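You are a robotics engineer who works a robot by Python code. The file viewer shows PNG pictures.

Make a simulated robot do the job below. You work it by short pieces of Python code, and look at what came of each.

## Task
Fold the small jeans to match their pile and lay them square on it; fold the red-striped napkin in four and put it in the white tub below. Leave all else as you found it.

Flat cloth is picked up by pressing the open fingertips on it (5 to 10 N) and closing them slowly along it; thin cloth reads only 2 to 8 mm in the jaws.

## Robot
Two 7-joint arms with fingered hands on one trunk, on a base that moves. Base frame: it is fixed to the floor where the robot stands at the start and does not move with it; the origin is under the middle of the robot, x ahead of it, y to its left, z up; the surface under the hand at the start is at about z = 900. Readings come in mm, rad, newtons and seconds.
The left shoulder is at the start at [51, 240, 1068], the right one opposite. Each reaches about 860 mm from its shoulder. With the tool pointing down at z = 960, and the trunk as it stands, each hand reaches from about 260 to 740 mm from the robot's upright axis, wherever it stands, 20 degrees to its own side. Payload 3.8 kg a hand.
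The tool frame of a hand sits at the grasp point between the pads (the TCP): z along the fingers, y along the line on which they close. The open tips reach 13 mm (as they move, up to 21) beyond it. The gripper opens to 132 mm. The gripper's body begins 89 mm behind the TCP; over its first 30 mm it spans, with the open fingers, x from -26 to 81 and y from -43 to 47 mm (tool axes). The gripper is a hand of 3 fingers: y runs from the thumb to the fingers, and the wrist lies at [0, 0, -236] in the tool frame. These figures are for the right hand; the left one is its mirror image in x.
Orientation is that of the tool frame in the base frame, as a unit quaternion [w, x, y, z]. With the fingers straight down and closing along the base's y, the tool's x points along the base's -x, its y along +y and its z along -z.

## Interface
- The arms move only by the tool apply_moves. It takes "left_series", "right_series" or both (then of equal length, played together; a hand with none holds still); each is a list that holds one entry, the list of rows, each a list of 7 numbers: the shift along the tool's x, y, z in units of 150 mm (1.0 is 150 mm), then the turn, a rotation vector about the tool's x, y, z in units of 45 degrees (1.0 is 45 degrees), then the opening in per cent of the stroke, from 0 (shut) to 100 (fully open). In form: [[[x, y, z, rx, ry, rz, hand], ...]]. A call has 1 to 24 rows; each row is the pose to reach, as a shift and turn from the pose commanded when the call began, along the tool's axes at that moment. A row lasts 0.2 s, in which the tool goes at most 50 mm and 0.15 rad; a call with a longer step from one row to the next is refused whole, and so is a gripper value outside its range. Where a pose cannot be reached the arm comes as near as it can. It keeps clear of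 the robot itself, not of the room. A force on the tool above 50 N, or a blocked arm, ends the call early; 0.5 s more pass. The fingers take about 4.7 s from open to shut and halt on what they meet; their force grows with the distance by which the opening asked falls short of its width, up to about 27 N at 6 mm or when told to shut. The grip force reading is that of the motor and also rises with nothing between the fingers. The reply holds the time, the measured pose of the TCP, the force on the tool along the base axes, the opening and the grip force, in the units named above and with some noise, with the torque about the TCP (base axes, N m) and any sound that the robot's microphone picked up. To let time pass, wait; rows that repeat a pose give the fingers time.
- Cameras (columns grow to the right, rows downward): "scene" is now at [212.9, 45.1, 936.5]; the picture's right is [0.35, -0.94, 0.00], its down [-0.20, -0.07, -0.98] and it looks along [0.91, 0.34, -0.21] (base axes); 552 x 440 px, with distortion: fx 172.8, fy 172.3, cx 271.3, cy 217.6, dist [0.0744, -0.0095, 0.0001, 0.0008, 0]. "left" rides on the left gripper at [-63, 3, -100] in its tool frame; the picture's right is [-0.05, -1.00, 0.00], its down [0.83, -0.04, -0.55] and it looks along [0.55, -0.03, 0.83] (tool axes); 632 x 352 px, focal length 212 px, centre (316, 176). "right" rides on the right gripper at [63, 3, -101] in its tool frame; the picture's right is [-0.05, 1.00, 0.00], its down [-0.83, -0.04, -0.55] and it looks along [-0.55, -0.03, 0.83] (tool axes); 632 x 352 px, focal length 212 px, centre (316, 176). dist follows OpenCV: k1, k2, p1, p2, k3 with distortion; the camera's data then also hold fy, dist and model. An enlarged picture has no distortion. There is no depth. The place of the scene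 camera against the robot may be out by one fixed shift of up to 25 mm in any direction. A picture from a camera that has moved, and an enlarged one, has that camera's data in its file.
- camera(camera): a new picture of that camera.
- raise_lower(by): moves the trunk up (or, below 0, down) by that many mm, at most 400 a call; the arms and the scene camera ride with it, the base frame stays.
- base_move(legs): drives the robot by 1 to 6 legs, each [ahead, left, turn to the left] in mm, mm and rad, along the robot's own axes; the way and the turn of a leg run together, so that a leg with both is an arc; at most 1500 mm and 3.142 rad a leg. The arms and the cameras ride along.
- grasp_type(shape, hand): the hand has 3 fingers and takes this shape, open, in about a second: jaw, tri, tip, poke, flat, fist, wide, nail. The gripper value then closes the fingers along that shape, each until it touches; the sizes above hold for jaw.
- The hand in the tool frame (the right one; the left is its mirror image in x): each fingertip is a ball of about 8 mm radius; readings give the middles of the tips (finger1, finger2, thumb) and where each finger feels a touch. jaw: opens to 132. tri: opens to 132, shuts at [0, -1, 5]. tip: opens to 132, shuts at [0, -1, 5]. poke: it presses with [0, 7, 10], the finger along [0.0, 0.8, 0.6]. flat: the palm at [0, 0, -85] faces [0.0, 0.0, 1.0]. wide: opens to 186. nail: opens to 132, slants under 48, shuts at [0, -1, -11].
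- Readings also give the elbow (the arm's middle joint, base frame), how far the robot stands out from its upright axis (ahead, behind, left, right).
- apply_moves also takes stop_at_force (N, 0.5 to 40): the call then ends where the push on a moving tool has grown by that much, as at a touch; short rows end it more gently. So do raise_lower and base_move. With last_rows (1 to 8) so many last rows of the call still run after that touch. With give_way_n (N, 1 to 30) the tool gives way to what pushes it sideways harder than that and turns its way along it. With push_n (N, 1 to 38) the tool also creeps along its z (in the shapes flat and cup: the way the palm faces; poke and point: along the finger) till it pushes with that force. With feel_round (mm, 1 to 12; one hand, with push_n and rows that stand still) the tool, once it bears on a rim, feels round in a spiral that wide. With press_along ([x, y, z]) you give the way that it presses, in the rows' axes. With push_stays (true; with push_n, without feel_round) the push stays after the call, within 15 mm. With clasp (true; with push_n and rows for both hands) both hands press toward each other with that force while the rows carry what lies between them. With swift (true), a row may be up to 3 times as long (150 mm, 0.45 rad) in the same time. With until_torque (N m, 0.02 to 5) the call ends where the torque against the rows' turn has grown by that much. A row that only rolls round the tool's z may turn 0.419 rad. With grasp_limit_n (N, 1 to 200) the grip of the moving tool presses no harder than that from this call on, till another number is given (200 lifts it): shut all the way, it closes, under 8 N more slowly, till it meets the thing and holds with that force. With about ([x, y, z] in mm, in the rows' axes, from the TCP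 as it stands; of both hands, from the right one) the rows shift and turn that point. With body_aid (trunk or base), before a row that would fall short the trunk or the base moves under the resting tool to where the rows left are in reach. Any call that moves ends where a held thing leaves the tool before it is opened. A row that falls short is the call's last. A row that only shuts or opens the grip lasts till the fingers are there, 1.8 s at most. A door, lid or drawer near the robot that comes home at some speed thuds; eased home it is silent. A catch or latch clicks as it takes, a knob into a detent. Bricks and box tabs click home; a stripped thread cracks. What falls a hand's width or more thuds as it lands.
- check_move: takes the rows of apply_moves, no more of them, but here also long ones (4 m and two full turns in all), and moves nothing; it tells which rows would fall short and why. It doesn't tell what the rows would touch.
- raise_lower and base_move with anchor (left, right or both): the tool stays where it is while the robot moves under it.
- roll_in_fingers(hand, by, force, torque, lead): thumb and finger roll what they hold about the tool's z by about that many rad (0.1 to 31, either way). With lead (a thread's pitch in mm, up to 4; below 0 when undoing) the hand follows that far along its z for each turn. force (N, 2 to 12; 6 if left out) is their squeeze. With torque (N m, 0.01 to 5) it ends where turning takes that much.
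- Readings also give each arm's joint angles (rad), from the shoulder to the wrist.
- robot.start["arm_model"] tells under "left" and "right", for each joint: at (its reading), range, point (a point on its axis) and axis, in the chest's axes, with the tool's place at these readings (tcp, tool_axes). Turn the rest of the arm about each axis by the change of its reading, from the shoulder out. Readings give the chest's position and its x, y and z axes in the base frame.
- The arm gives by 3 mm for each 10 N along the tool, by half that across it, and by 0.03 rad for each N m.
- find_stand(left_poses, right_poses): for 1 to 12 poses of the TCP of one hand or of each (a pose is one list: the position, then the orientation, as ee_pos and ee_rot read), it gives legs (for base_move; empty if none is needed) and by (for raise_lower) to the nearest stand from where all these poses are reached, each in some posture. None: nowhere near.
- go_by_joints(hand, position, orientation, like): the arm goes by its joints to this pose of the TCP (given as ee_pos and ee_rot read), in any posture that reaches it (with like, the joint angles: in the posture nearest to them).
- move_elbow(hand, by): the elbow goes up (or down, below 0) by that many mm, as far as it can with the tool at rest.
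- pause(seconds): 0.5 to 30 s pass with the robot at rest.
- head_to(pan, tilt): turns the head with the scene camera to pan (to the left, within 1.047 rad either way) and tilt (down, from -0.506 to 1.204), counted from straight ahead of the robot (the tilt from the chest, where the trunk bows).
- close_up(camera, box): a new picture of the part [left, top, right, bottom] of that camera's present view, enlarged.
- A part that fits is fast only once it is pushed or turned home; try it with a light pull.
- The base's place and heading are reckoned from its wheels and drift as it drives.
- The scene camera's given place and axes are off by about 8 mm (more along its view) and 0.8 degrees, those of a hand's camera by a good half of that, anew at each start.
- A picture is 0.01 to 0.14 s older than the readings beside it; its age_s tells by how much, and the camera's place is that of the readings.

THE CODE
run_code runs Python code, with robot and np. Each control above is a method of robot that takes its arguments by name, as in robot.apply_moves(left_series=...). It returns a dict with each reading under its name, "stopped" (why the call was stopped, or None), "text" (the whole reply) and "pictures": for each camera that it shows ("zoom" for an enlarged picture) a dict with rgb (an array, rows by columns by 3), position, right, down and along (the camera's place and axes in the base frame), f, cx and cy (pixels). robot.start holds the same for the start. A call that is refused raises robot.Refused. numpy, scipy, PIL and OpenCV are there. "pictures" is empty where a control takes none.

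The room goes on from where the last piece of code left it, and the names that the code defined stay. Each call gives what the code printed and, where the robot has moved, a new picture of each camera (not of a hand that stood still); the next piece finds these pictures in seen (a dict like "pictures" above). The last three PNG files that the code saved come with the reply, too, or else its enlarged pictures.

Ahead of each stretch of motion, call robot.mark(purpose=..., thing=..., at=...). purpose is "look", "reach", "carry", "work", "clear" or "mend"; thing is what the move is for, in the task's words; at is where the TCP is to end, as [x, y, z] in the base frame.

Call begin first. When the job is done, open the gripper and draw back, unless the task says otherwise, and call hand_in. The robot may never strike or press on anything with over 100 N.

Request:
begin()

```text
The code runs in /workdir/runs/start0.
time: 0.0
left_ee_pos: [272.2, 397.3, 1022.3]
left_ee_rot: [0.003, 0.002, 1.0, -0.003]
left_ft_force: [0.0, 0.0, 0.0]
left_moment: [0.0, 0.0, 0.0]
left_grip_width: 131.8
left_finger_force: 0.0
left_shape: jaw
left_fingertips: [[-11.4, 73.8, 5.1], [12.1, 73.6, 5.4], [-0.3, -74.7, 3.6]]
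left_joint angles: [-0.956, 1.604, 1.976, 2.213, -1.019, 1.861, -0.908]
left_elbow: [35.0, 551.8, 1157.1]
right_ee_pos: [373.9, 1.4, 1079.2]
right_ee_rot: [0.002, 0.001, 1.0, -0.001]
right_ft_force: [0.0, 0.0, 0.0]
right_moment: [0.0, 0.0, 0.0]
right_grip_width: 131.8
right_finger_force: 0.0
right_shape: jaw
right_fingertips: [[11.8, 73.7, 5.0], [-11.3, 74.0, 4.8], [-0.4, -74.9, 3.7]]
right_joint angles: [2.595, 0.838, -1.312, 1.777, 2.194, -1.693, -0.002]
right_elbow: [348.2, -291.9, 1263.0]
trunk travel left (down, up): [-364.0, 118.0]
robot x, y, heading: [-0.7, 0.0, -0.003]
stands out: [440.0, 280.0, 630.0, 350.0]
chest position: [43.9, -0.0, 1062.7]
chest axes: [[0.884, 0.0, -0.4676], [0.0, 1.0, 0.0], [0.4676, 0.0, 0.884]]
head pan, tilt: [0.361, 0.213]
at 0 s; pictures: scene, right, left
```

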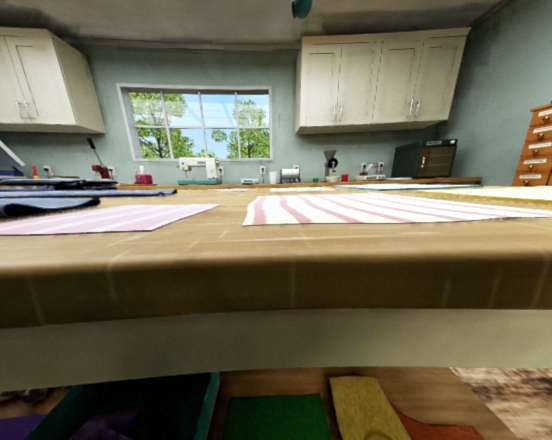

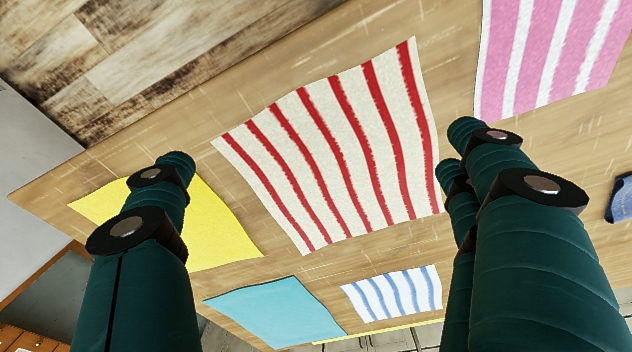

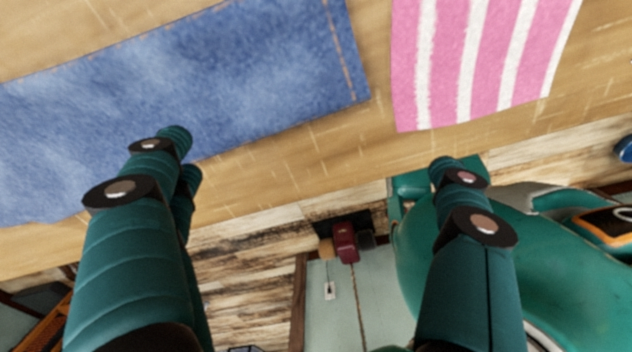

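```python
import json
from PIL import Image
print(robot.start.keys())
for k,v in robot.start.items():
    if k not in('pictures',): print(k, v if k!='text' else '')
for n,p in robot.start['pictures'].items():
    print(n,{k:(v if k!='rgb' else v.shape) for k,v in p.items()})
for n,p in robot.start['pictures'].items():
    Image.fromarray(p['rgb']).resize((p['rgb'].shape[1]*2,p['rgb'].shape[0]*2),Image.LANCZOS).save(f's_{n}.png')
```

```text
dict_keys(['stopped', 'text', 'time', 'left_ee_pos', 'left_ee_rot', 'left_ft_force', 'left_moment', 'left_grip_width', 'left_finger_force', 'left_shape', 'left_fingertips', 'left_joint angles', 'left_elbow', 'right_ee_pos', 'right_ee_rot', 'right_ft_force', 'right_moment', 'right_grip_width', 'right_finger_force', 'right_shape', 'right_fingertips', 'right_joint angles', 'right_elbow', 'trunk travel left (down, up)', 'robot x, y, heading', 'stands out', 'chest position', 'chest axes', 'head pan, tilt', 'pictures', 'arm_model'])
stopped None
text 
time 0.0
left_ee_pos [272.2, 397.3, 1022.3]
left_ee_rot [0.003, 0.002, 1.0, -0.003]
left_ft_force [0.0, 0.0, 0.0]
left_moment [0.0, 0.0, 0.0]
left_grip_width 131.8
left_finger_force 0.0
left_shape jaw
left_fingertips [[-11.4, 73.8, 5.1], [12.1, 73.6, 5.4], [-0.3, -74.7, 3.6]]
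left_joint angles [-0.956, 1.604, 1.976, 2.213, -1.019, 1.861, -0.908]
left_elbow [35.0, 551.8, 1157.1]
right_ee_pos [373.9, 1.4, 1079.2]
right_ee_rot [0.002, 0.001, 1.0, -0.001]
right_ft_force [0.0, 0.0, 0.0]
right_moment [0.0, 0.0, 0.0]
right_grip_width 131.8
right_finger_force 0.0
right_shape jaw
right_fingertips [[11.8, 73.7, 5.0], [-11.3, 74.0, 4.8], [-0.4, -74.9, 3.7]]
right_joint angles [2.595, 0.838, -1.312, 1.777, 2.194, -1.693, -0.002]
right_elbow [348.2, -291.9, 1263.0]
trunk travel left (down, up) [-364.0, 118.0]
robot x, y, heading [-0.7, 0.0, -0.003]
stands out [440.0, 280.0, 630.0, 350.0]
chest position [43.9, -0.0, 1062.7]
chest axes [[0.884, 0.0, -0.4676], [0.0, 1.0, 0.0], [0.4676, 0.0, 0.884]]
head pan, tilt [0.361, 0.213]
arm_model {'left': {'at': [-0.95609, 1.60396, 1.97536, 2.2129, -1.02014, 1.86087, -0.90775], 'range': [[-1.15192, 2.96706], [-0.40143, 2.56563], [-2.56563, 2.56563], [0.03491, 2.51327], [-2.86234, 2.86234], [-2.00713, 2.00713], [-3.00197, 3.00197]], 'point': [[20.0, 173.9, 0.0], [3.3, 240.4, 8.2], [-17.5, 333.8, 21.8], [-51.4, 551.5, 79.0], [2.6, 517.9, 155.8], [109.3, 398.4, 279.5], [135.2, 398.1, 231.0]], 'axis': [[0.0, -0.9553, -0.2955], [0.5767, 0.2414, -0.7804], [0.2153, -0.9665, -0.1398], [0.8404, 0.2563, -0.4776], [-0.5273, 0.5906, -0.6109], [0.5466, 0.7862, 0.2883], [-0.4725, 0.0054, 0.8813]], 'slides': [False, False, False, False, False, False, False], 'tcp': [220.9, 397.1, 71.2], 'tool_axes': [[-0.8813, 0.0031, -0.4725], [0.0053, 1.0, -0.0033], [0.4725, -0.0054, -0.8813]]}, 'right': {'at': [2.59496, 0.83846, -1.31179, 1.77605, 2.19336, -1.69227, -0.00175], 'range': [[-1.15192, 2.96706], [-0.40143, 2.56563], [-2.56563, 2.56563], [0.03491, 2.51327], [-2.86234, 2.86234], [-2.00713, 2.00713], [-3.00197, 3.00197]], 'point': [[20.0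, -173.9, 0.0], [30.6, -231.7, 36.1], [73.8, -258.2, 118.6], [175.6, -291.5, 319.4], [183.7, -199.1, 355.9], [173.0, 1.8, 377.6], [198.9, 1.7, 329.0]], 'axis': [[0.0, -0.9553, 0.2955], [0.8543, -0.1536, -0.4966], [0.4462, -0.2733, 0.8522], [-0.8941, -0.0948, 0.4378], [-0.053, 0.9929, 0.1069], [0.8826, -0.0035, 0.47], [0.47, -0.002, -0.8827]], 'slides': [False, False, False, False, False, False, False], 'tcp': [284.1, 1.4, 168.9], 'tool_axes': [[-0.8827, 0.0018, -0.47], [0.0025, 1.0, -0.0009], [0.47, -0.002, -0.8827]]}}
scene {'position': array([212.9,  45.1, 936.5]), 'right': array([ 0.3529, -0.9357,  0.    ]), 'down': array([-0.1977, -0.0746, -0.9774]), 'along': array([ 0.9145,  0.345 , -0.2113]), 'f': 172.8, 'cx': 271.3, 'cy': 217.6, 'fy': 172.3, 'dist': array([ 0.0744, -0.0095,  0.0001,  0.0008,  0.    ]), 'model': 'radial', 'age_s': 0.051, 'rgb': (440, 552, 3)}
right {'position': array([ 311.2,    5.1, 1180.5]), 'right': array([ 0.0524,  0.9987, -0.0026]), 'down': array([ 0.8292, -0.042 ,  0.5574]), 'along': array([ 0.5565, -0.0314, -0.8303]), 'f': 211.9, 'cx': 316.0, 'cy': 176.0, 'age_s': 0.042, 'rgb': (352, 632, 3)}
left {'position': array([ 334.7,  400.4, 1122.9]), 'right': array([ 0.0503, -0.9987,  0.0063]), 'down': array([-0.8335, -0.0385,  0.5512]), 'along': array([-0.5502, -0.033 , -0.8343]), 'f': 211.9, 'cx': 316.0, 'cy': 176.0, 'age_s': 0.046, 'rgb': (352, 632, 3)}
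at 0 s; pictures: s_scene.png, s_right.png, s_left.png
```

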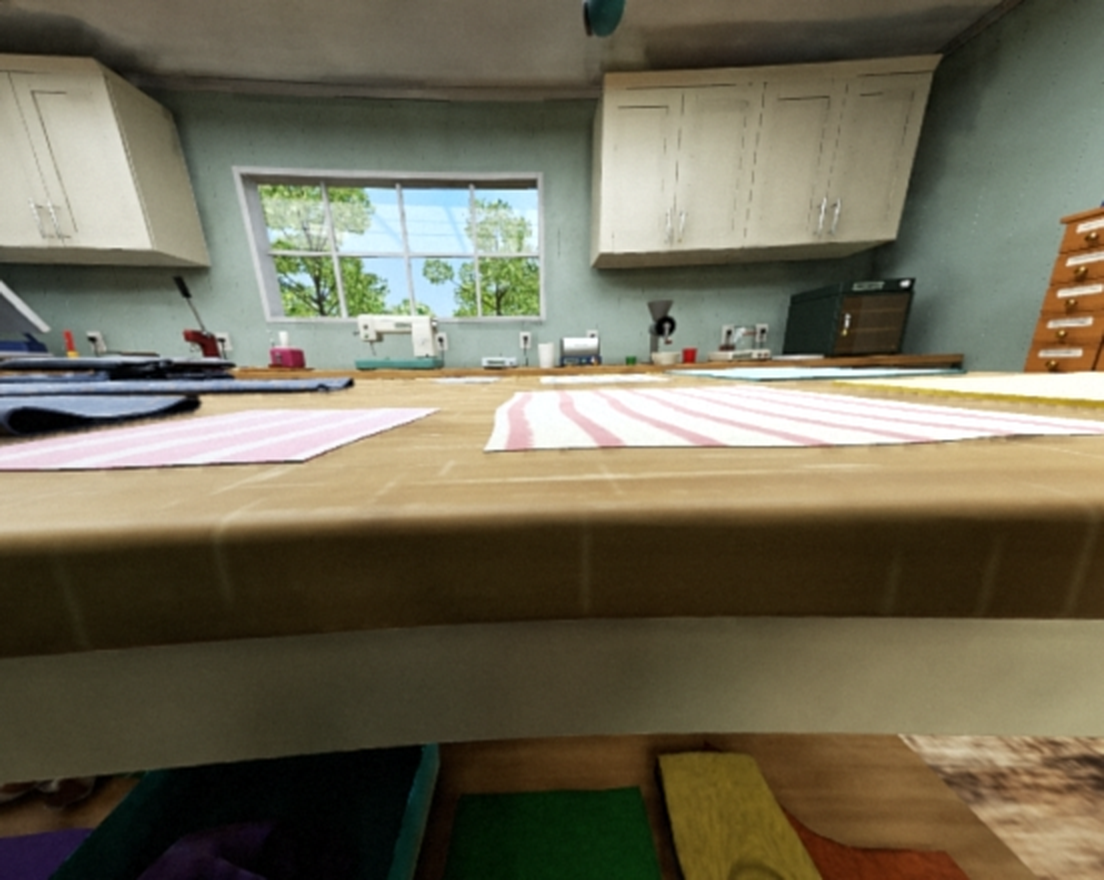

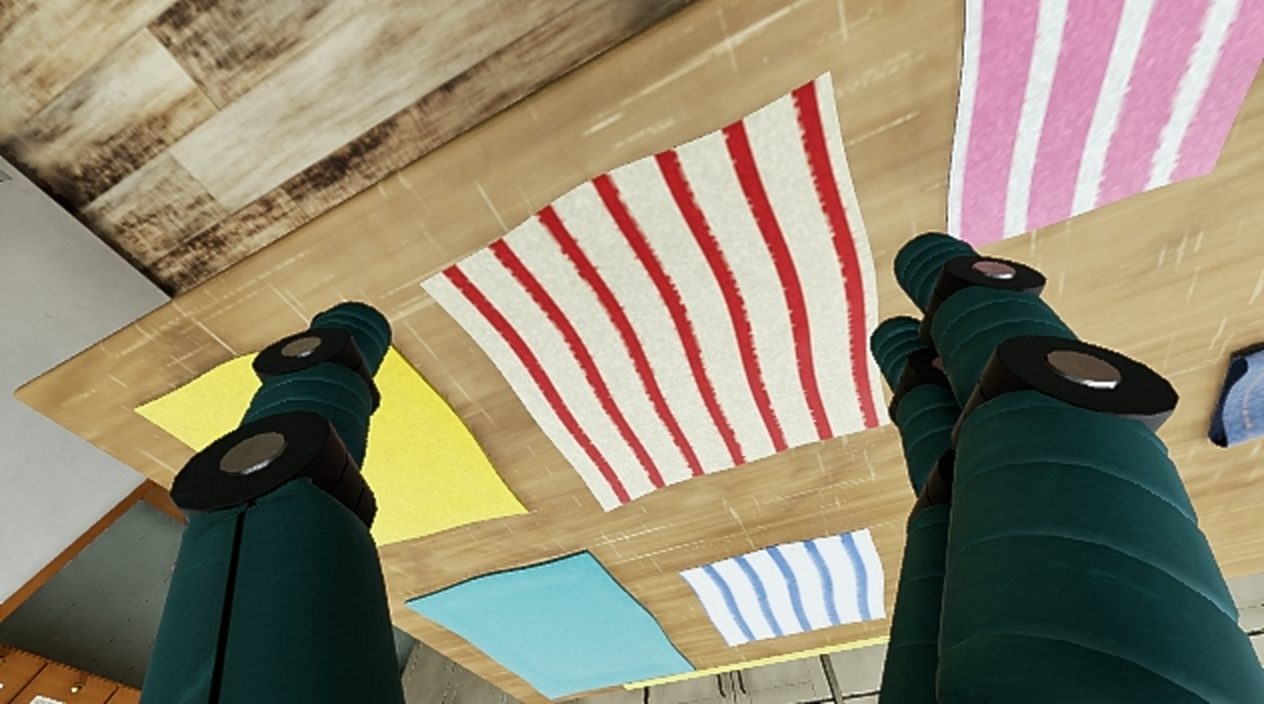

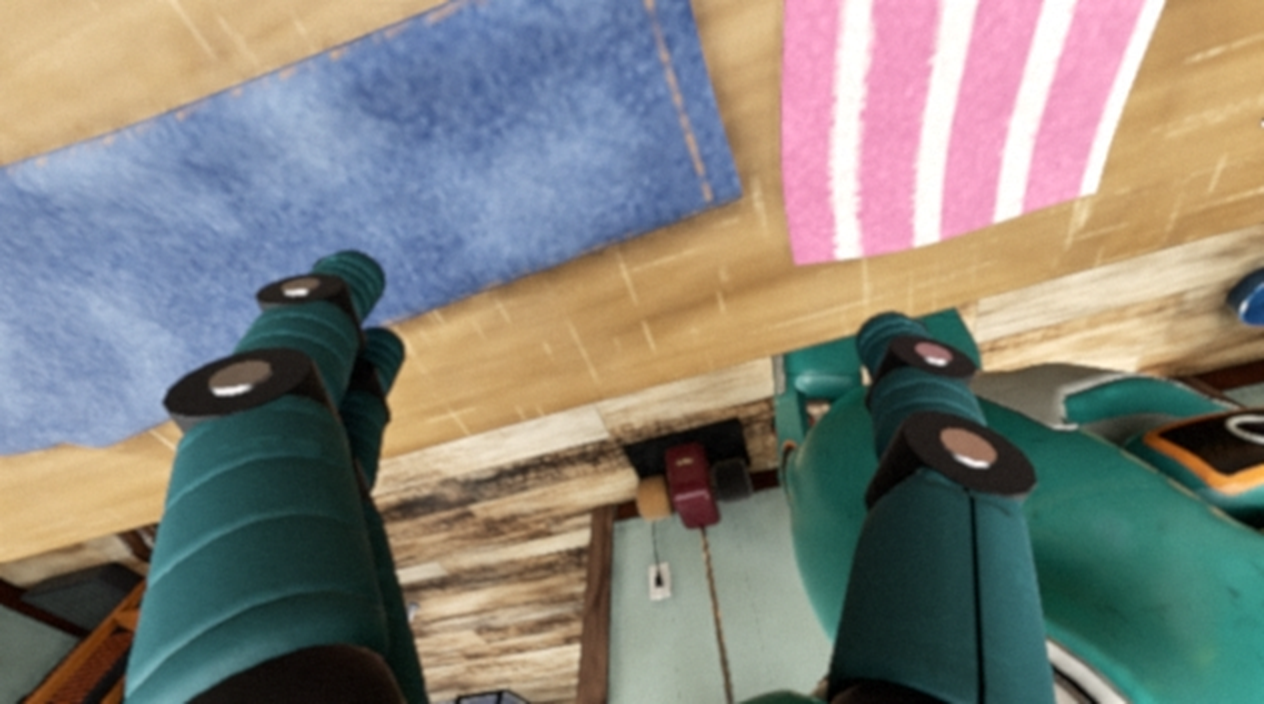

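```python
import cv2
from scipy.spatial.transform import Rotation as Rot
def proj(p,P):
    P=np.asarray(P,float); d=P-p['position']
    x=d@p['right']; y=d@p['down']; z=d@p['along']
    z=np.where(z>1e-3,z,np.nan)
    a=x/z;b=y/z
    if 'dist' in p and p.get('dist') is not None:
        k1,k2,p1,p2,k3=p['dist']; r2=a*a+b*b
        bad=r2>5
        f=1+k1*r2+k2*r2**2+k3*r2**3
        a,b=a*f+2*p1*a*b+p2*(r2+2*a*a), b*f+p1*(r2+2*b*b)+2*p2*a*b
        a=np.where(bad,np.nan,a)
    return np.stack([p['cx']+p['f']*a,p['cy']+p.get('fy',p['f'])*b],-1)
def ray(p,u,v):
    if 'dist' in p and p.get('dist') is not None:
        K=np.array([[p['f'],0,p['cx']],[0,p.get('fy',p['f']),p['cy']],[0,0,1]])
        a,b=cv2.undistortPointsIter(np.array([[[u,v]]],float),K,np.array(p['dist'],float),None,None,(3,100,1e-9))[0,0]
    else: a=(u-p['cx'])/p['f']; b=(v-p['cy'])/p.get('fy',p['f'])
    d=a*p['right']+b*p['down']+p['along']; return d/np.linalg.norm(d)
def hit(p,u,v,z=900):
    d=ray(p,u,v); return p['position']+d*(z-p['position'][2])/d[2]
def topdown(p,xr,yr,z=900,s=1.0,grid=50,name=None):
    # up = +x, left = +y
    xs=np.arange(xr[1],xr[0],-1/s); ys=np.arange(yr[1],yr[0],-1/s)
    X,Y=np.meshgrid(xs,ys,indexing='ij')
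    uv=proj(p,np.stack([X,Y,np.full_like(X,z)],-1))
    uv=np.nan_to_num(uv,nan=-10).astype(np.float32)
    im=cv2.remap(p['rgb'],uv[...,0],uv[...,1],cv2.INTER_CUBIC)
    im=np.ascontiguousarray(im)
    if grid:
        ov=im.copy()
        for x in np.arange(np.ceil(xr[0]/grid)*grid,xr[1],grid):
            r=int(round((xr[1]-x)*s)); cv2.line(ov,(0,r),(im.shape[1],r),(255,255,255),1)
        for y in np.arange(np.ceil(yr[0]/grid)*grid,yr[1],grid):
            c=int(round((yr[1]-y)*s)); cv2.line(ov,(c,0),(c,im.shape[0]),(255,255,255),1)
        im=cv2.addWeighted(ov,0.35,im,0.65,0)
        for x in np.arange(np.ceil(xr[0]/grid)*grid,xr[1],grid):
            r=int(round((xr[1]-x)*s)); cv2.putText(im,str(int(x)),(2,r-2),0,0.4,(0,255,0),1)
        for y in np.arange(np.ceil(yr[0]/grid)*grid,yr[1],grid):
            c=int(round((yr[1]-y)*s)); cv2.putText(im,str(int(y)),(c+2,12),0,0.4,(0,255,0),1)
    if name: Image.fromarray(im).save(name)
    return im
S=robot.start['pictures']
topdown(S['right'],(100,1200),(-600,800),s=0.9,grid=100,name='t_r.png')
topdown(S['left'],(0,600),(0,1100),s=1.1,grid=100,name='t_l.png')
z=robot.close_up(camera='scene',box=[0,150,184,260])
Image.fromarray(z['pictures']['zoom']['rgb']).save('z.png')
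```

```text
at 0 s; pictures: t_r.png, t_l.png, z.png
```

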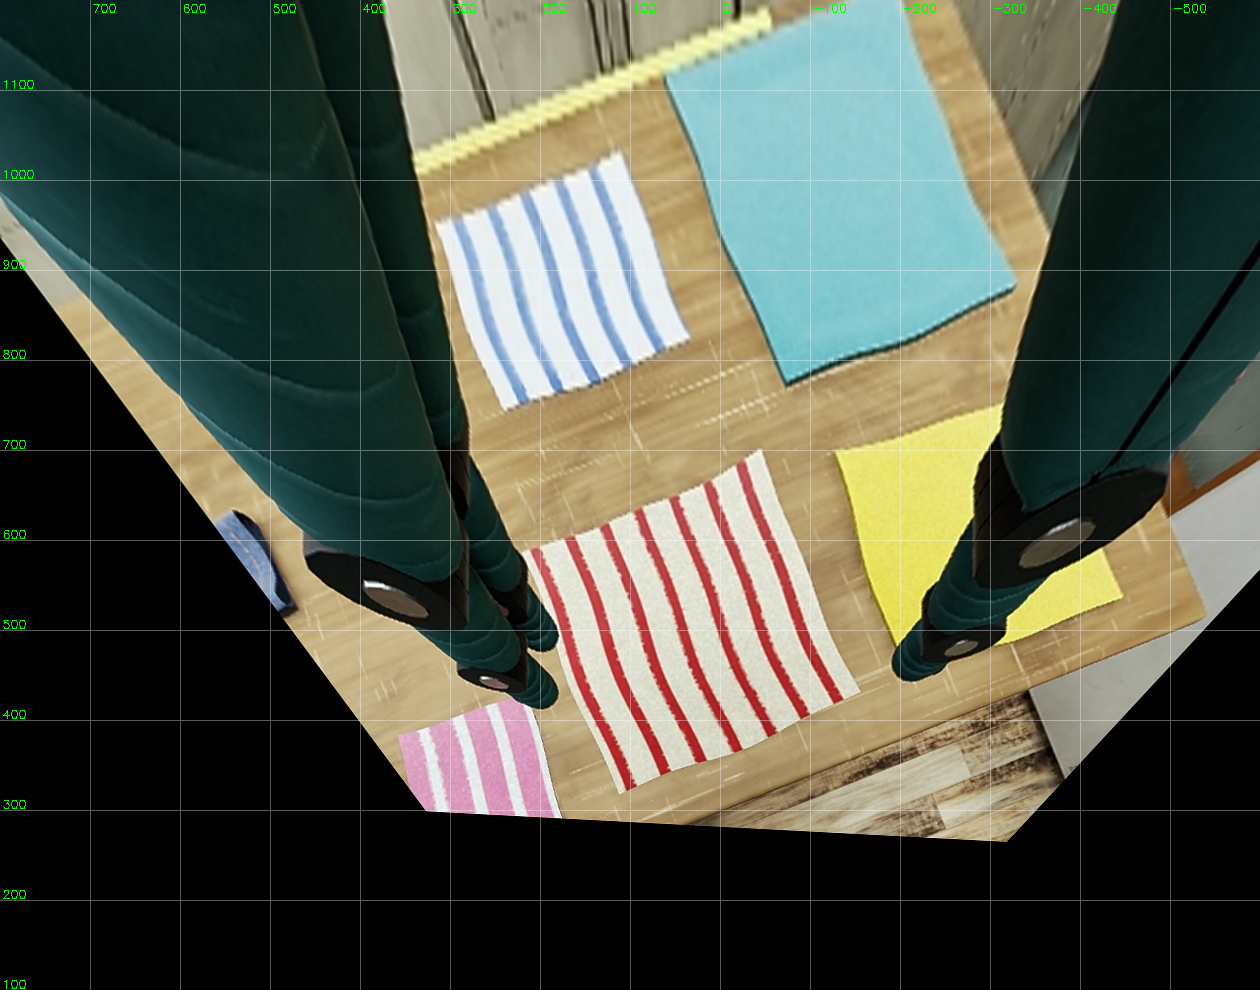

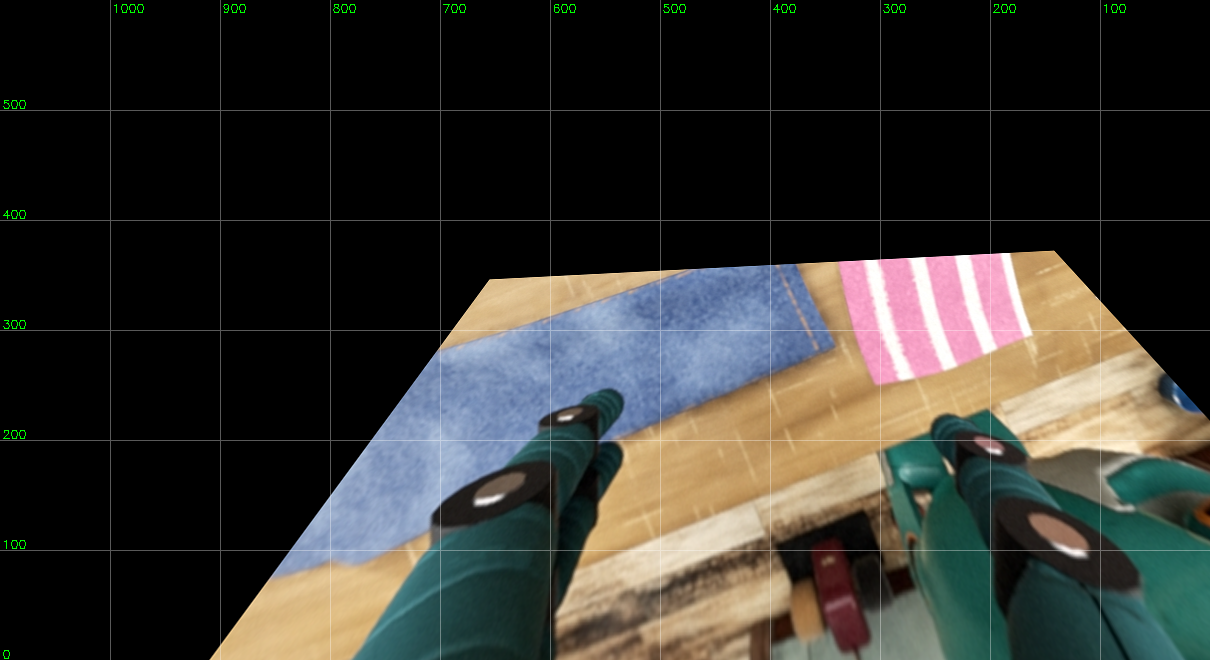

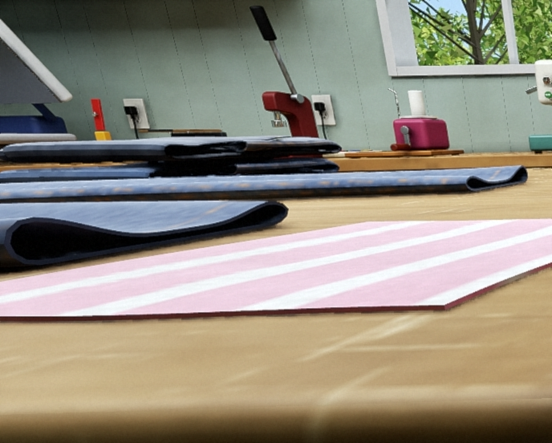

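```python
robot.mark(purpose="look",thing="white tub",at=robot.start['left_ee_pos'])
r=robot.head_to(pan=1.0,tilt=0.55)
print(r['text'])
def big(p,name,k=2):
    Image.fromarray(p['rgb']).resize((int(p['rgb'].shape[1]*k),int(p['rgb'].shape[0]*k)),Image.LANCZOS).save(name)
p=robot.camera(camera='scene')['pictures']['scene']; P1=p
print({k:v for k,v in p.items() if k!='rgb'})
big(p,'a.png')
```

```text
time: 1.2
left_ee_pos: [272.2, 397.3, 1022.3]
left_ee_rot: [0.003, 0.002, 1.0, -0.003]
left_ft_force: [0.0, 0.1, 0.1]
left_moment: [-0.01, 0.0, 0.0]
left_grip_width: 131.8
left_finger_force: 0.1
left_shape: jaw
left_fingertips: [[-11.4, 73.8, 5.1], [12.1, 73.6, 5.4], [-0.3, -74.7, 3.6]]
left_joint angles: [-0.956, 1.604, 1.976, 2.213, -1.019, 1.861, -0.908]
left_elbow: [35.0, 551.8, 1157.1]
right_ee_pos: [373.9, 1.3, 1079.2]
right_ee_rot: [0.002, 0.001, 1.0, -0.001]
right_ft_force: [0.1, 0.0, 0.0]
right_moment: [0.0, 0.02, 0.0]
right_grip_width: 131.8
right_finger_force: 0.1
right_shape: jaw
right_fingertips: [[11.8, 73.7, 5.0], [-11.3, 74.0, 4.8], [-0.4, -74.9, 3.7]]
right_joint angles: [2.595, 0.838, -1.312, 1.777, 2.194, -1.693, -0.002]
right_elbow: [348.2, -291.9, 1263.0]
trunk travel left (down, up): [-364.0, 118.0]
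robot x, y, heading: [-0.7, 0.0, -0.003]
stands out: [440.0, 280.0, 630.0, 350.0]
chest position: [43.9, -0.0, 1062.7]
chest axes: [[0.884, 0.0, -0.4676], [0.0, 1.0, 0.0], [0.4676, 0.0, 0.884]]
head pan, tilt: [0.698, 0.55]
cut short: leg 1
{'position': array([185.2,  77.1, 894.4]), 'right': array([ 0.6425, -0.7663,  0.    ]), 'down': array([-0.4005, -0.3358, -0.8526]), 'along': array([ 0.6533,  0.5477, -0.5226]), 'f': 172.8, 'cx': 271.3, 'cy': 217.6, 'fy': 172.3, 'dist': array([ 0.0744, -0.0095,  0.0001,  0.0008,  0.    ]), 'model': 'radial', 'age_s': 0.046}
at 1 s; pictures: scene, a.png
```

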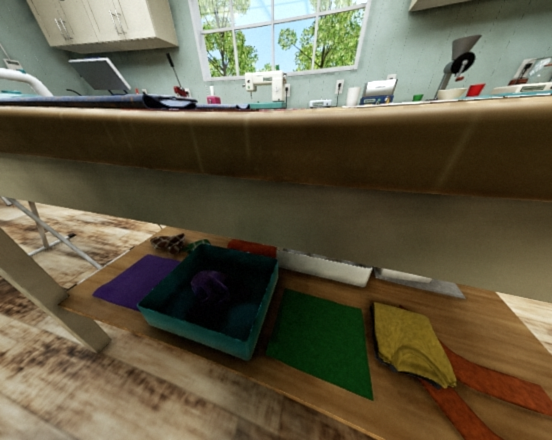

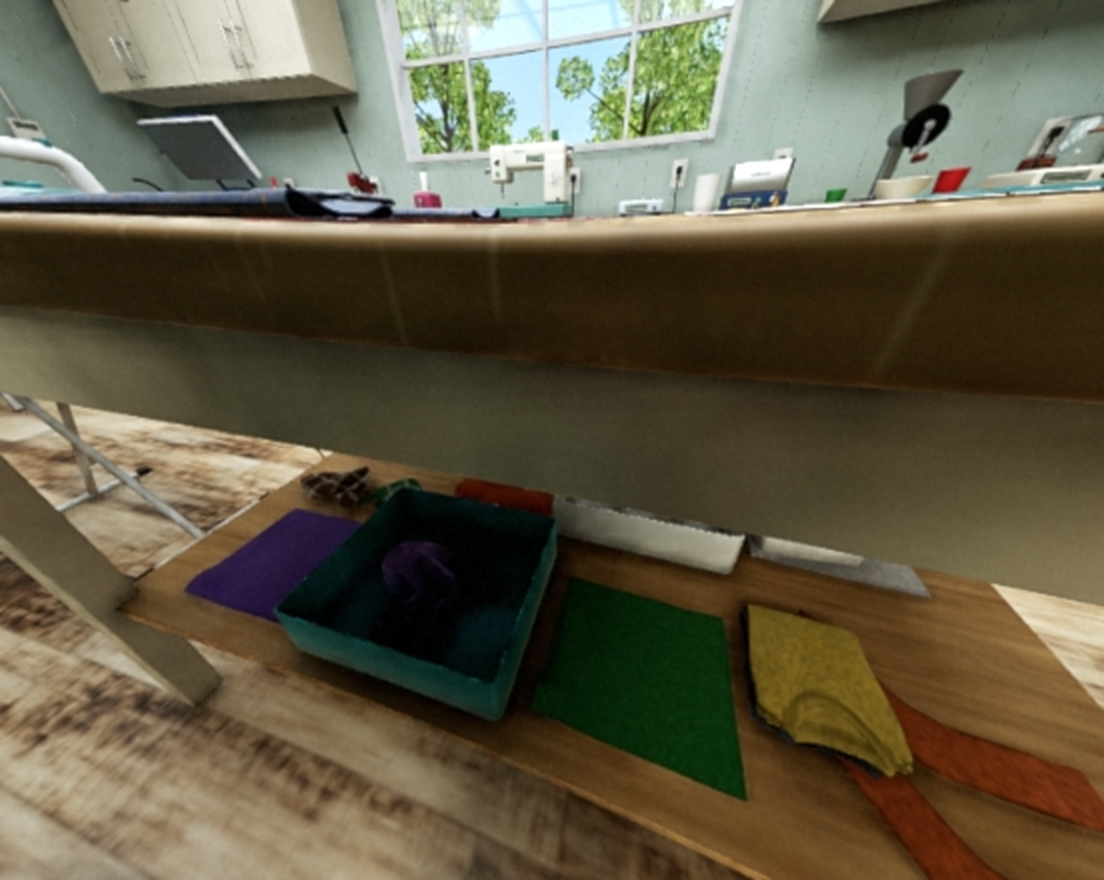

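```python
z=robot.close_up(camera='scene',box=[210,200,490,340]); Z1=z['pictures']['zoom']
print({k:(v if k!='rgb' else v.shape) for k,v in Z1.items()})
g=lambda im,ga=0.6:(255*(im/255.)**ga).astype(np.uint8)
Image.fromarray(g(Z1['rgb'])).resize((Z1['rgb'].shape[1]*2,Z1['rgb'].shape[0]*2),Image.LANCZOS).save('a.png')
```

```text
{'position': array([185.2,  77.1, 894.4]), 'right': array([ 0.6425, -0.7663,  0.    ]), 'down': array([-0.4005, -0.3358, -0.8526]), 'along': array([ 0.6533,  0.5477, -0.5226]), 'f': 363.9, 'cx': 128.0, 'cy': 115.4, 'age_s': 0.046, 'rgb': (443, 552, 3)}
at 1 s; pictures: a.png
```

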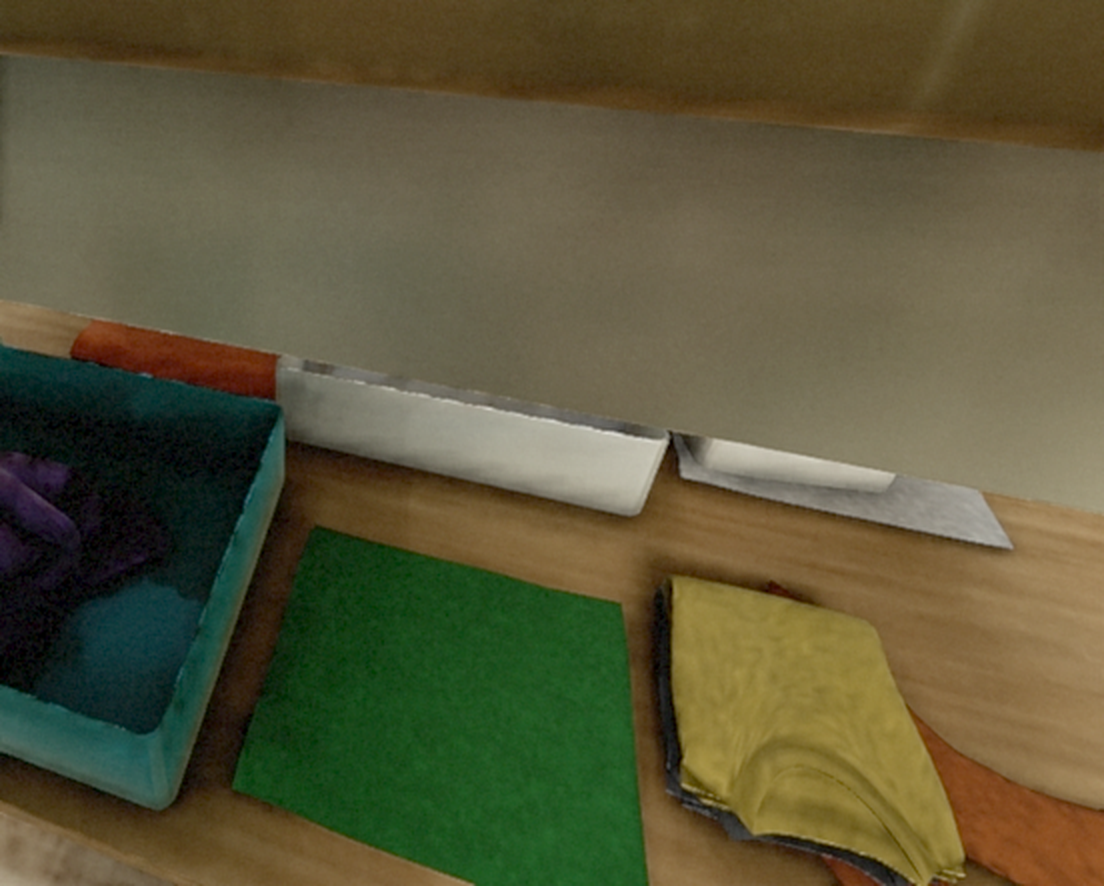

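```python
th=0.379
n=np.array([np.cos(th),np.sin(th),0]); t=np.array([-np.sin(th),np.cos(th),0])
def T(P): P=np.asarray(P); return np.round([P@n,P@t,P[2]],0)
print('leg foot',T(hit(P1,196/2,705/2,0)),T(hit(P1,222/2,678/2,0)))
for zz in (200,250,300,350,400):
    print(zz,'shelf front',T(hit(P1,118/2,607/2,zz)),T(hit(P1,760/2,876/2,zz)),'shelf left back',T(hit(P1,330/2,455/2,zz)),'tub',T(hit(P1,733/2,573/2,zz)),T(hit(P1,558/2,535/2,zz)))
```

```text
leg foot [327. 811.   0.] [376. 814.   0.]
200 shelf front [374. 965. 200.] [ 389. -210.  200.] shelf left back [ 923. 1011.  200.] tub [ 839. -244.  200.] [816. 164. 200.]
250 shelf front [361. 896. 250.] [ 375. -195.  250.] shelf left back [871. 939. 250.] tub [ 793. -226.  250.] [772. 152. 250.]
300 shelf front [349. 827. 300.] [ 362. -180.  300.] shelf left back [819. 866. 300.] tub [ 747. -208.  300.] [727. 141. 300.]
350 shelf front [336. 758. 350.] [ 348. -164.  350.] shelf left back [767. 794. 350.] tub [ 701. -190.  350.] [683. 129. 350.]
400 shelf front [324. 688. 400.] [ 335. -149.  400.] shelf left back [715. 721. 400.] tub [ 655. -173.  400.] [639. 118. 400.]
at 1 s; pictures: none, as the robot has not moved
```

```python
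robot.mark(purpose="look",thing="small jeans and their pile",at=[272,397,1140])
r=robot.raise_lower(by=118)
print(r['text'])
r=robot.head_to(pan=1.0,tilt=0.2)
print(r['text'])
P2={c:robot.camera(camera=c)['pictures'][c] for c in('scene','left','right')}
print({k:v for k,v in P2['scene'].items() if k!='rgb'})
big(P2['scene'],'a.png')
```

```text
time: 3.2
left_ee_pos: [274.7, 397.6, 1138.6]
left_ee_rot: [0.001, 0.003, 1.0, -0.004]
left_ft_force: [-0.3, -0.1, 0.2]
left_moment: [0.04, -0.05, 0.0]
left_grip_width: 131.8
left_finger_force: 0.2
left_shape: jaw
left_fingertips: [[-11.4, 73.8, 5.1], [12.1, 73.6, 5.4], [-0.3, -74.7, 3.6]]
left_joint angles: [-0.213, 1.836, 0.831, 2.059, -1.084, 1.845, -0.923]
left_elbow: [32.9, 549.9, 1278.9]
right_ee_pos: [375.9, 0.9, 1194.5]
right_ee_rot: [-0.002, 0.003, 1.0, -0.001]
right_ft_force: [-0.7, -0.2, 0.5]
right_moment: [0.04, -0.12, 0.0]
right_grip_width: 131.8
right_finger_force: 0.1
right_shape: jaw
right_fingertips: [[11.8, 73.7, 5.0], [-11.3, 74.0, 4.8], [-0.4, -74.9, 3.7]]
right_joint angles: [1.929, 0.604, -0.935, 1.574, 1.899, -1.96, -0.061]
right_elbow: [329.1, -268.2, 1309.9]
trunk travel left (down, up): [-482.0, 0.0]
robot x, y, heading: [-0.7, 0.0, -0.003]
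stands out: [420.0, 280.0, 620.0, 340.0]
chest position: [-15.9, 0.1, 1182.9]
chest axes: [[0.992, -0.0001, -0.1259], [0.0001, 1.0, -0.0001], [0.1259, 0.0001, 0.992]]
head pan, tilt: [0.698, 0.55]
time: 4.5
left_ee_pos: [272.8, 397.4, 1140.1]
left_ee_rot: [0.003, 0.003, 1.0, -0.004]
left_ft_force: [-0.2, -0.1, 0.2]
left_moment: [0.03, -0.05, -0.01]
left_grip_width: 131.8
left_finger_force: 0.0
left_shape: jaw
left_fingertips: [[-11.4, 73.8, 5.1], [12.1, 73.6, 5.4], [-0.3, -74.7, 3.6]]
left_joint angles: [-0.211, 1.833, 0.836, 2.061, -1.084, 1.848, -0.922]
left_elbow: [31.9, 550.1, 1277.9]
right_ee_pos: [374.2, 1.3, 1197.0]
right_ee_rot: [0.001, 0.002, 1.0, -0.001]
right_ft_force: [0.0, 0.2, 0.0]
right_moment: [-0.03, -0.01, 0.0]
right_grip_width: 131.8
right_finger_force: 0.2
right_shape: jaw
right_fingertips: [[11.8, 73.7, 5.0], [-11.3, 74.0, 4.8], [-0.4, -74.9, 3.7]]
right_joint angles: [1.932, 0.606, -0.935, 1.576, 1.899, -1.96, -0.061]
right_elbow: [328.1, -268.0, 1311.1]
trunk travel left (down, up): [-482.0, 0.0]
robot x, y, heading: [-0.7, 0.0, -0.003]
stands out: [420.0, 280.0, 620.0, 340.0]
chest position: [-17.5, 0.2, 1182.9]
chest axes: [[0.9923, 0.0, -0.1242], [0.0, 1.0, 0.0], [0.1242, 0.0, 0.9923]]
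head pan, tilt: [0.801, 0.202]
cut short: leg 1
{'position': array([ 197.2,   91.8, 1090.3]), 'right': array([ 0.7181, -0.6959,  0.    ]), 'down': array([-0.1395, -0.144 , -0.9797]), 'along': array([ 0.6818,  0.7035, -0.2005]), 'f': 172.8, 'cx': 271.3, 'cy': 217.6, 'fy': 172.3, 'dist': array([ 0.0744, -0.0095,  0.0001,  0.0008,  0.    ]), 'model': 'radial', 'age_s': 0.047}
at 4 s; pictures: scene, right, left, a.png
```

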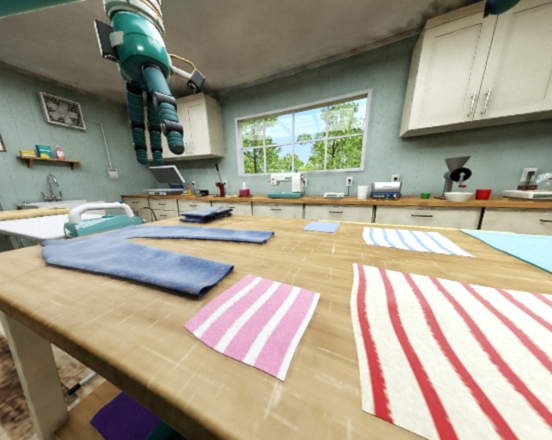

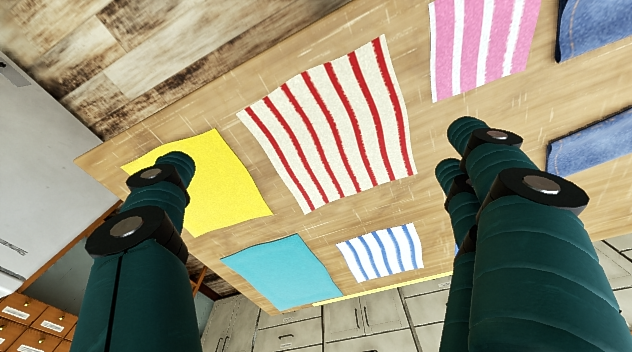

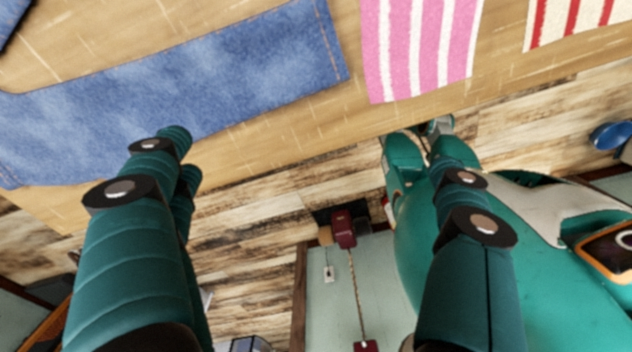

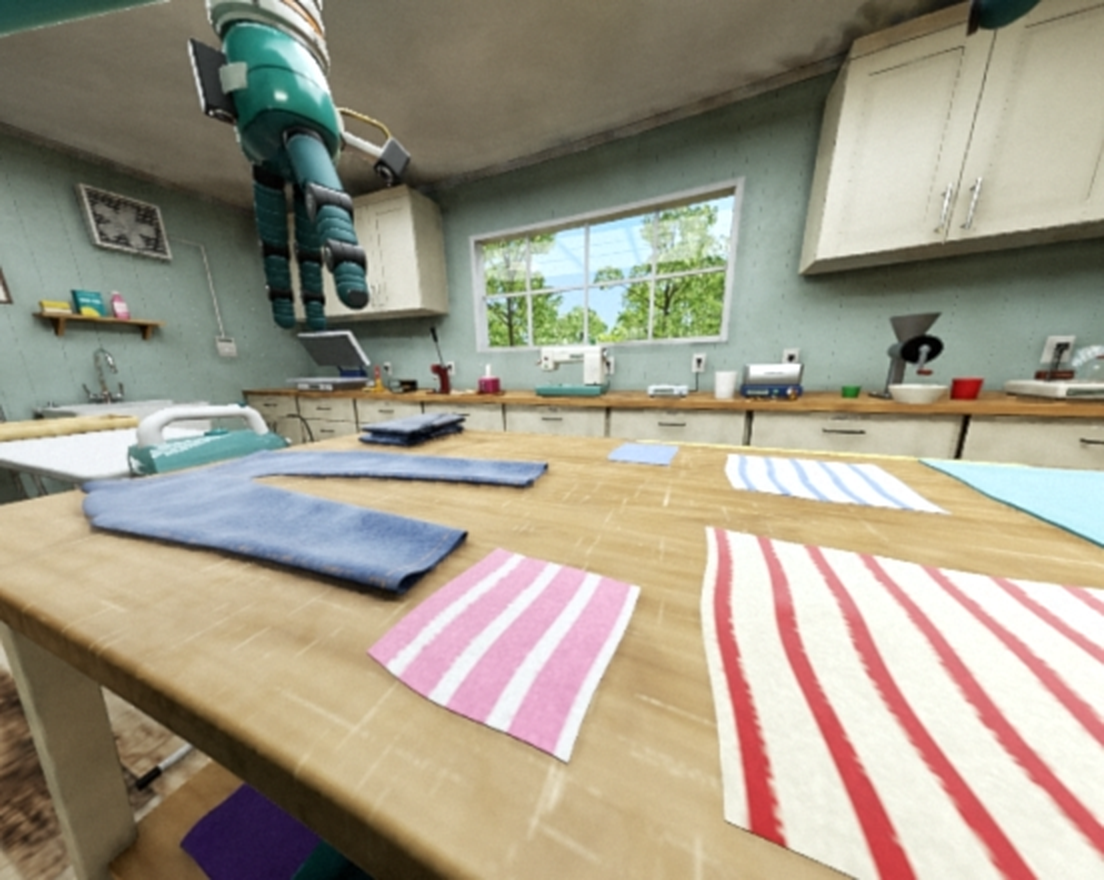

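```python
def W(a,b,z=900): return a*n+b*t+np.array([0,0,z])
def topT(p,ar,br,z=900,s=1.0,grid=50,name=None,ga=1.0):
    q=dict(p); R=np.array([n,t,[0,0,1]])
    for k in('position','right','down','along'): q[k]=R@np.asarray(p[k])
    if ga!=1: q['rgb']=g(p['rgb'],ga)
    return topdown(q,ar,br,z,s,grid,name)
Z2=robot.close_up(camera='scene',box=[30,170,290,320])['pictures']['zoom']
topT(Z2,(200,1200),(50,1150),s=1,grid=100,name='a.png')
Z3=robot.close_up(camera='scene',box=[165,185,255,245])['pictures']['zoom']
big(Z3,'b.png')
topT(P2['left'],(200,700),(0,1100),s=1.1,grid=100,name='c.png')
```

```text
at 4 s; pictures: a.png, b.png, c.png
```

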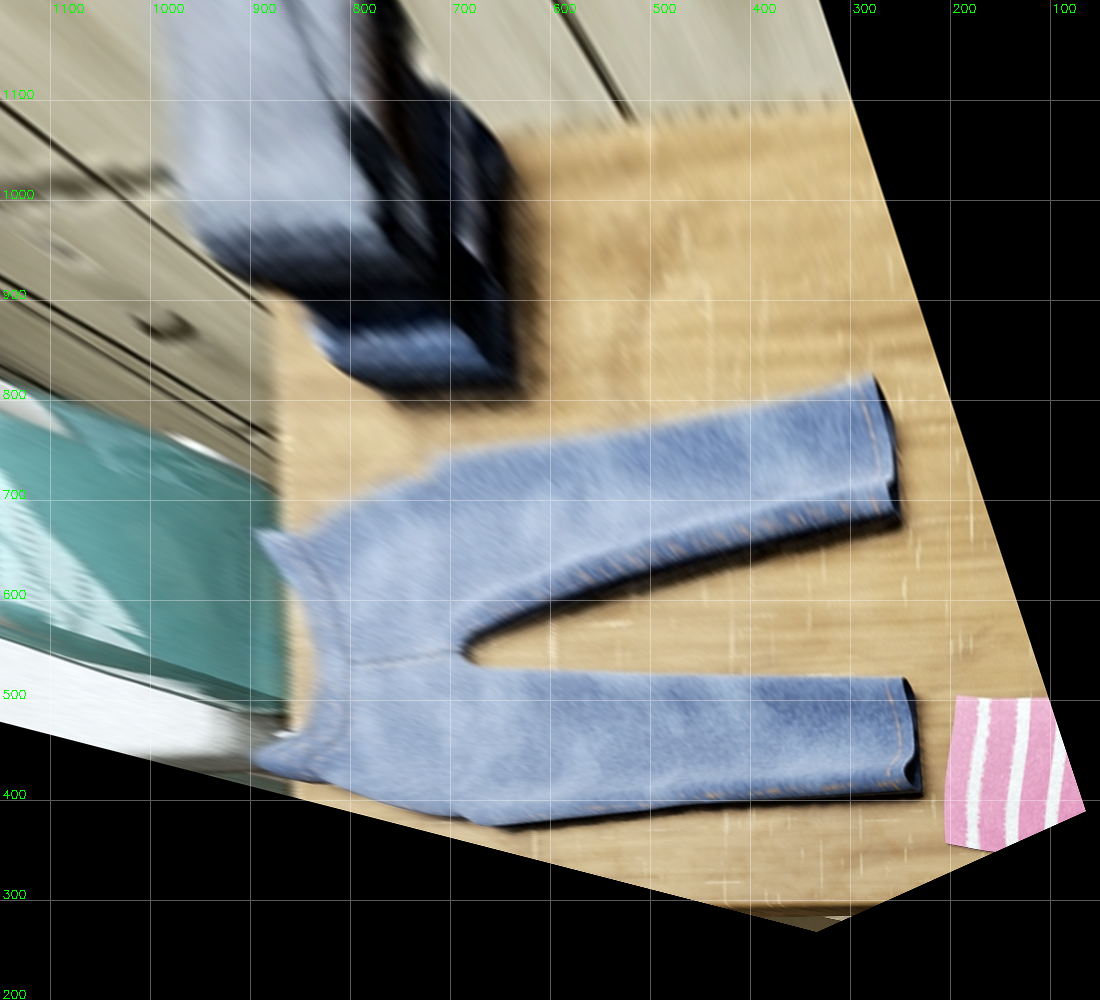

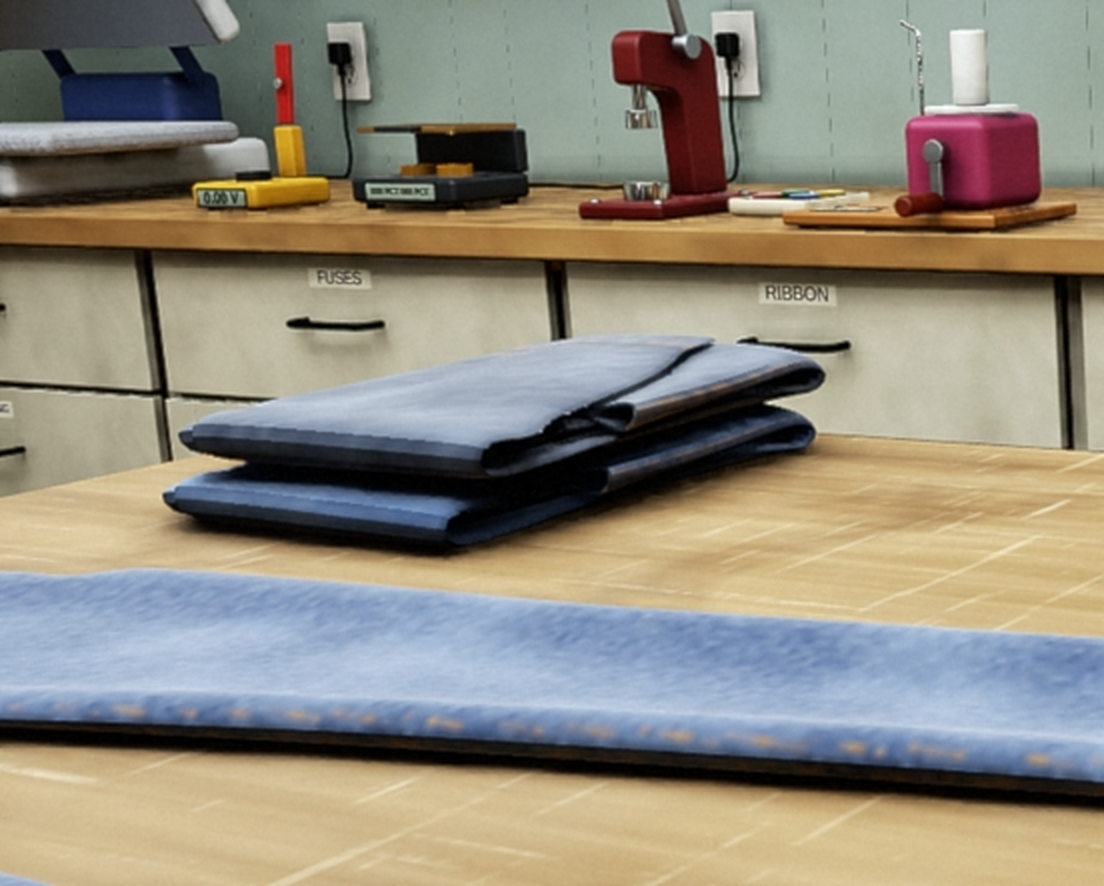

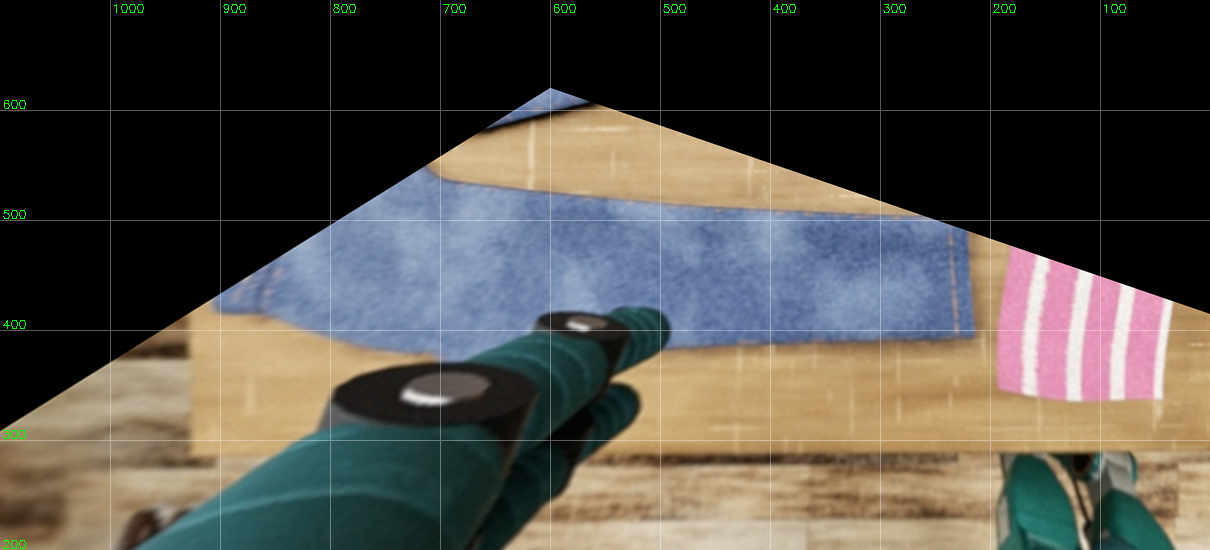

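```python
Z=robot.close_up(camera='left',box=[300,60,632,300])['pictures']['zoom']; big(Z,'a.png')
Z=robot.close_up(camera='scene',box=[0,140,200,440])['pictures']['zoom']; big(Z,'b.png')
Z=robot.close_up(camera='right',box=[0,0,330,352])['pictures']['zoom']; big(Z,'c.png')
```

```text
at 4 s; pictures: a.png, b.png, c.png
```

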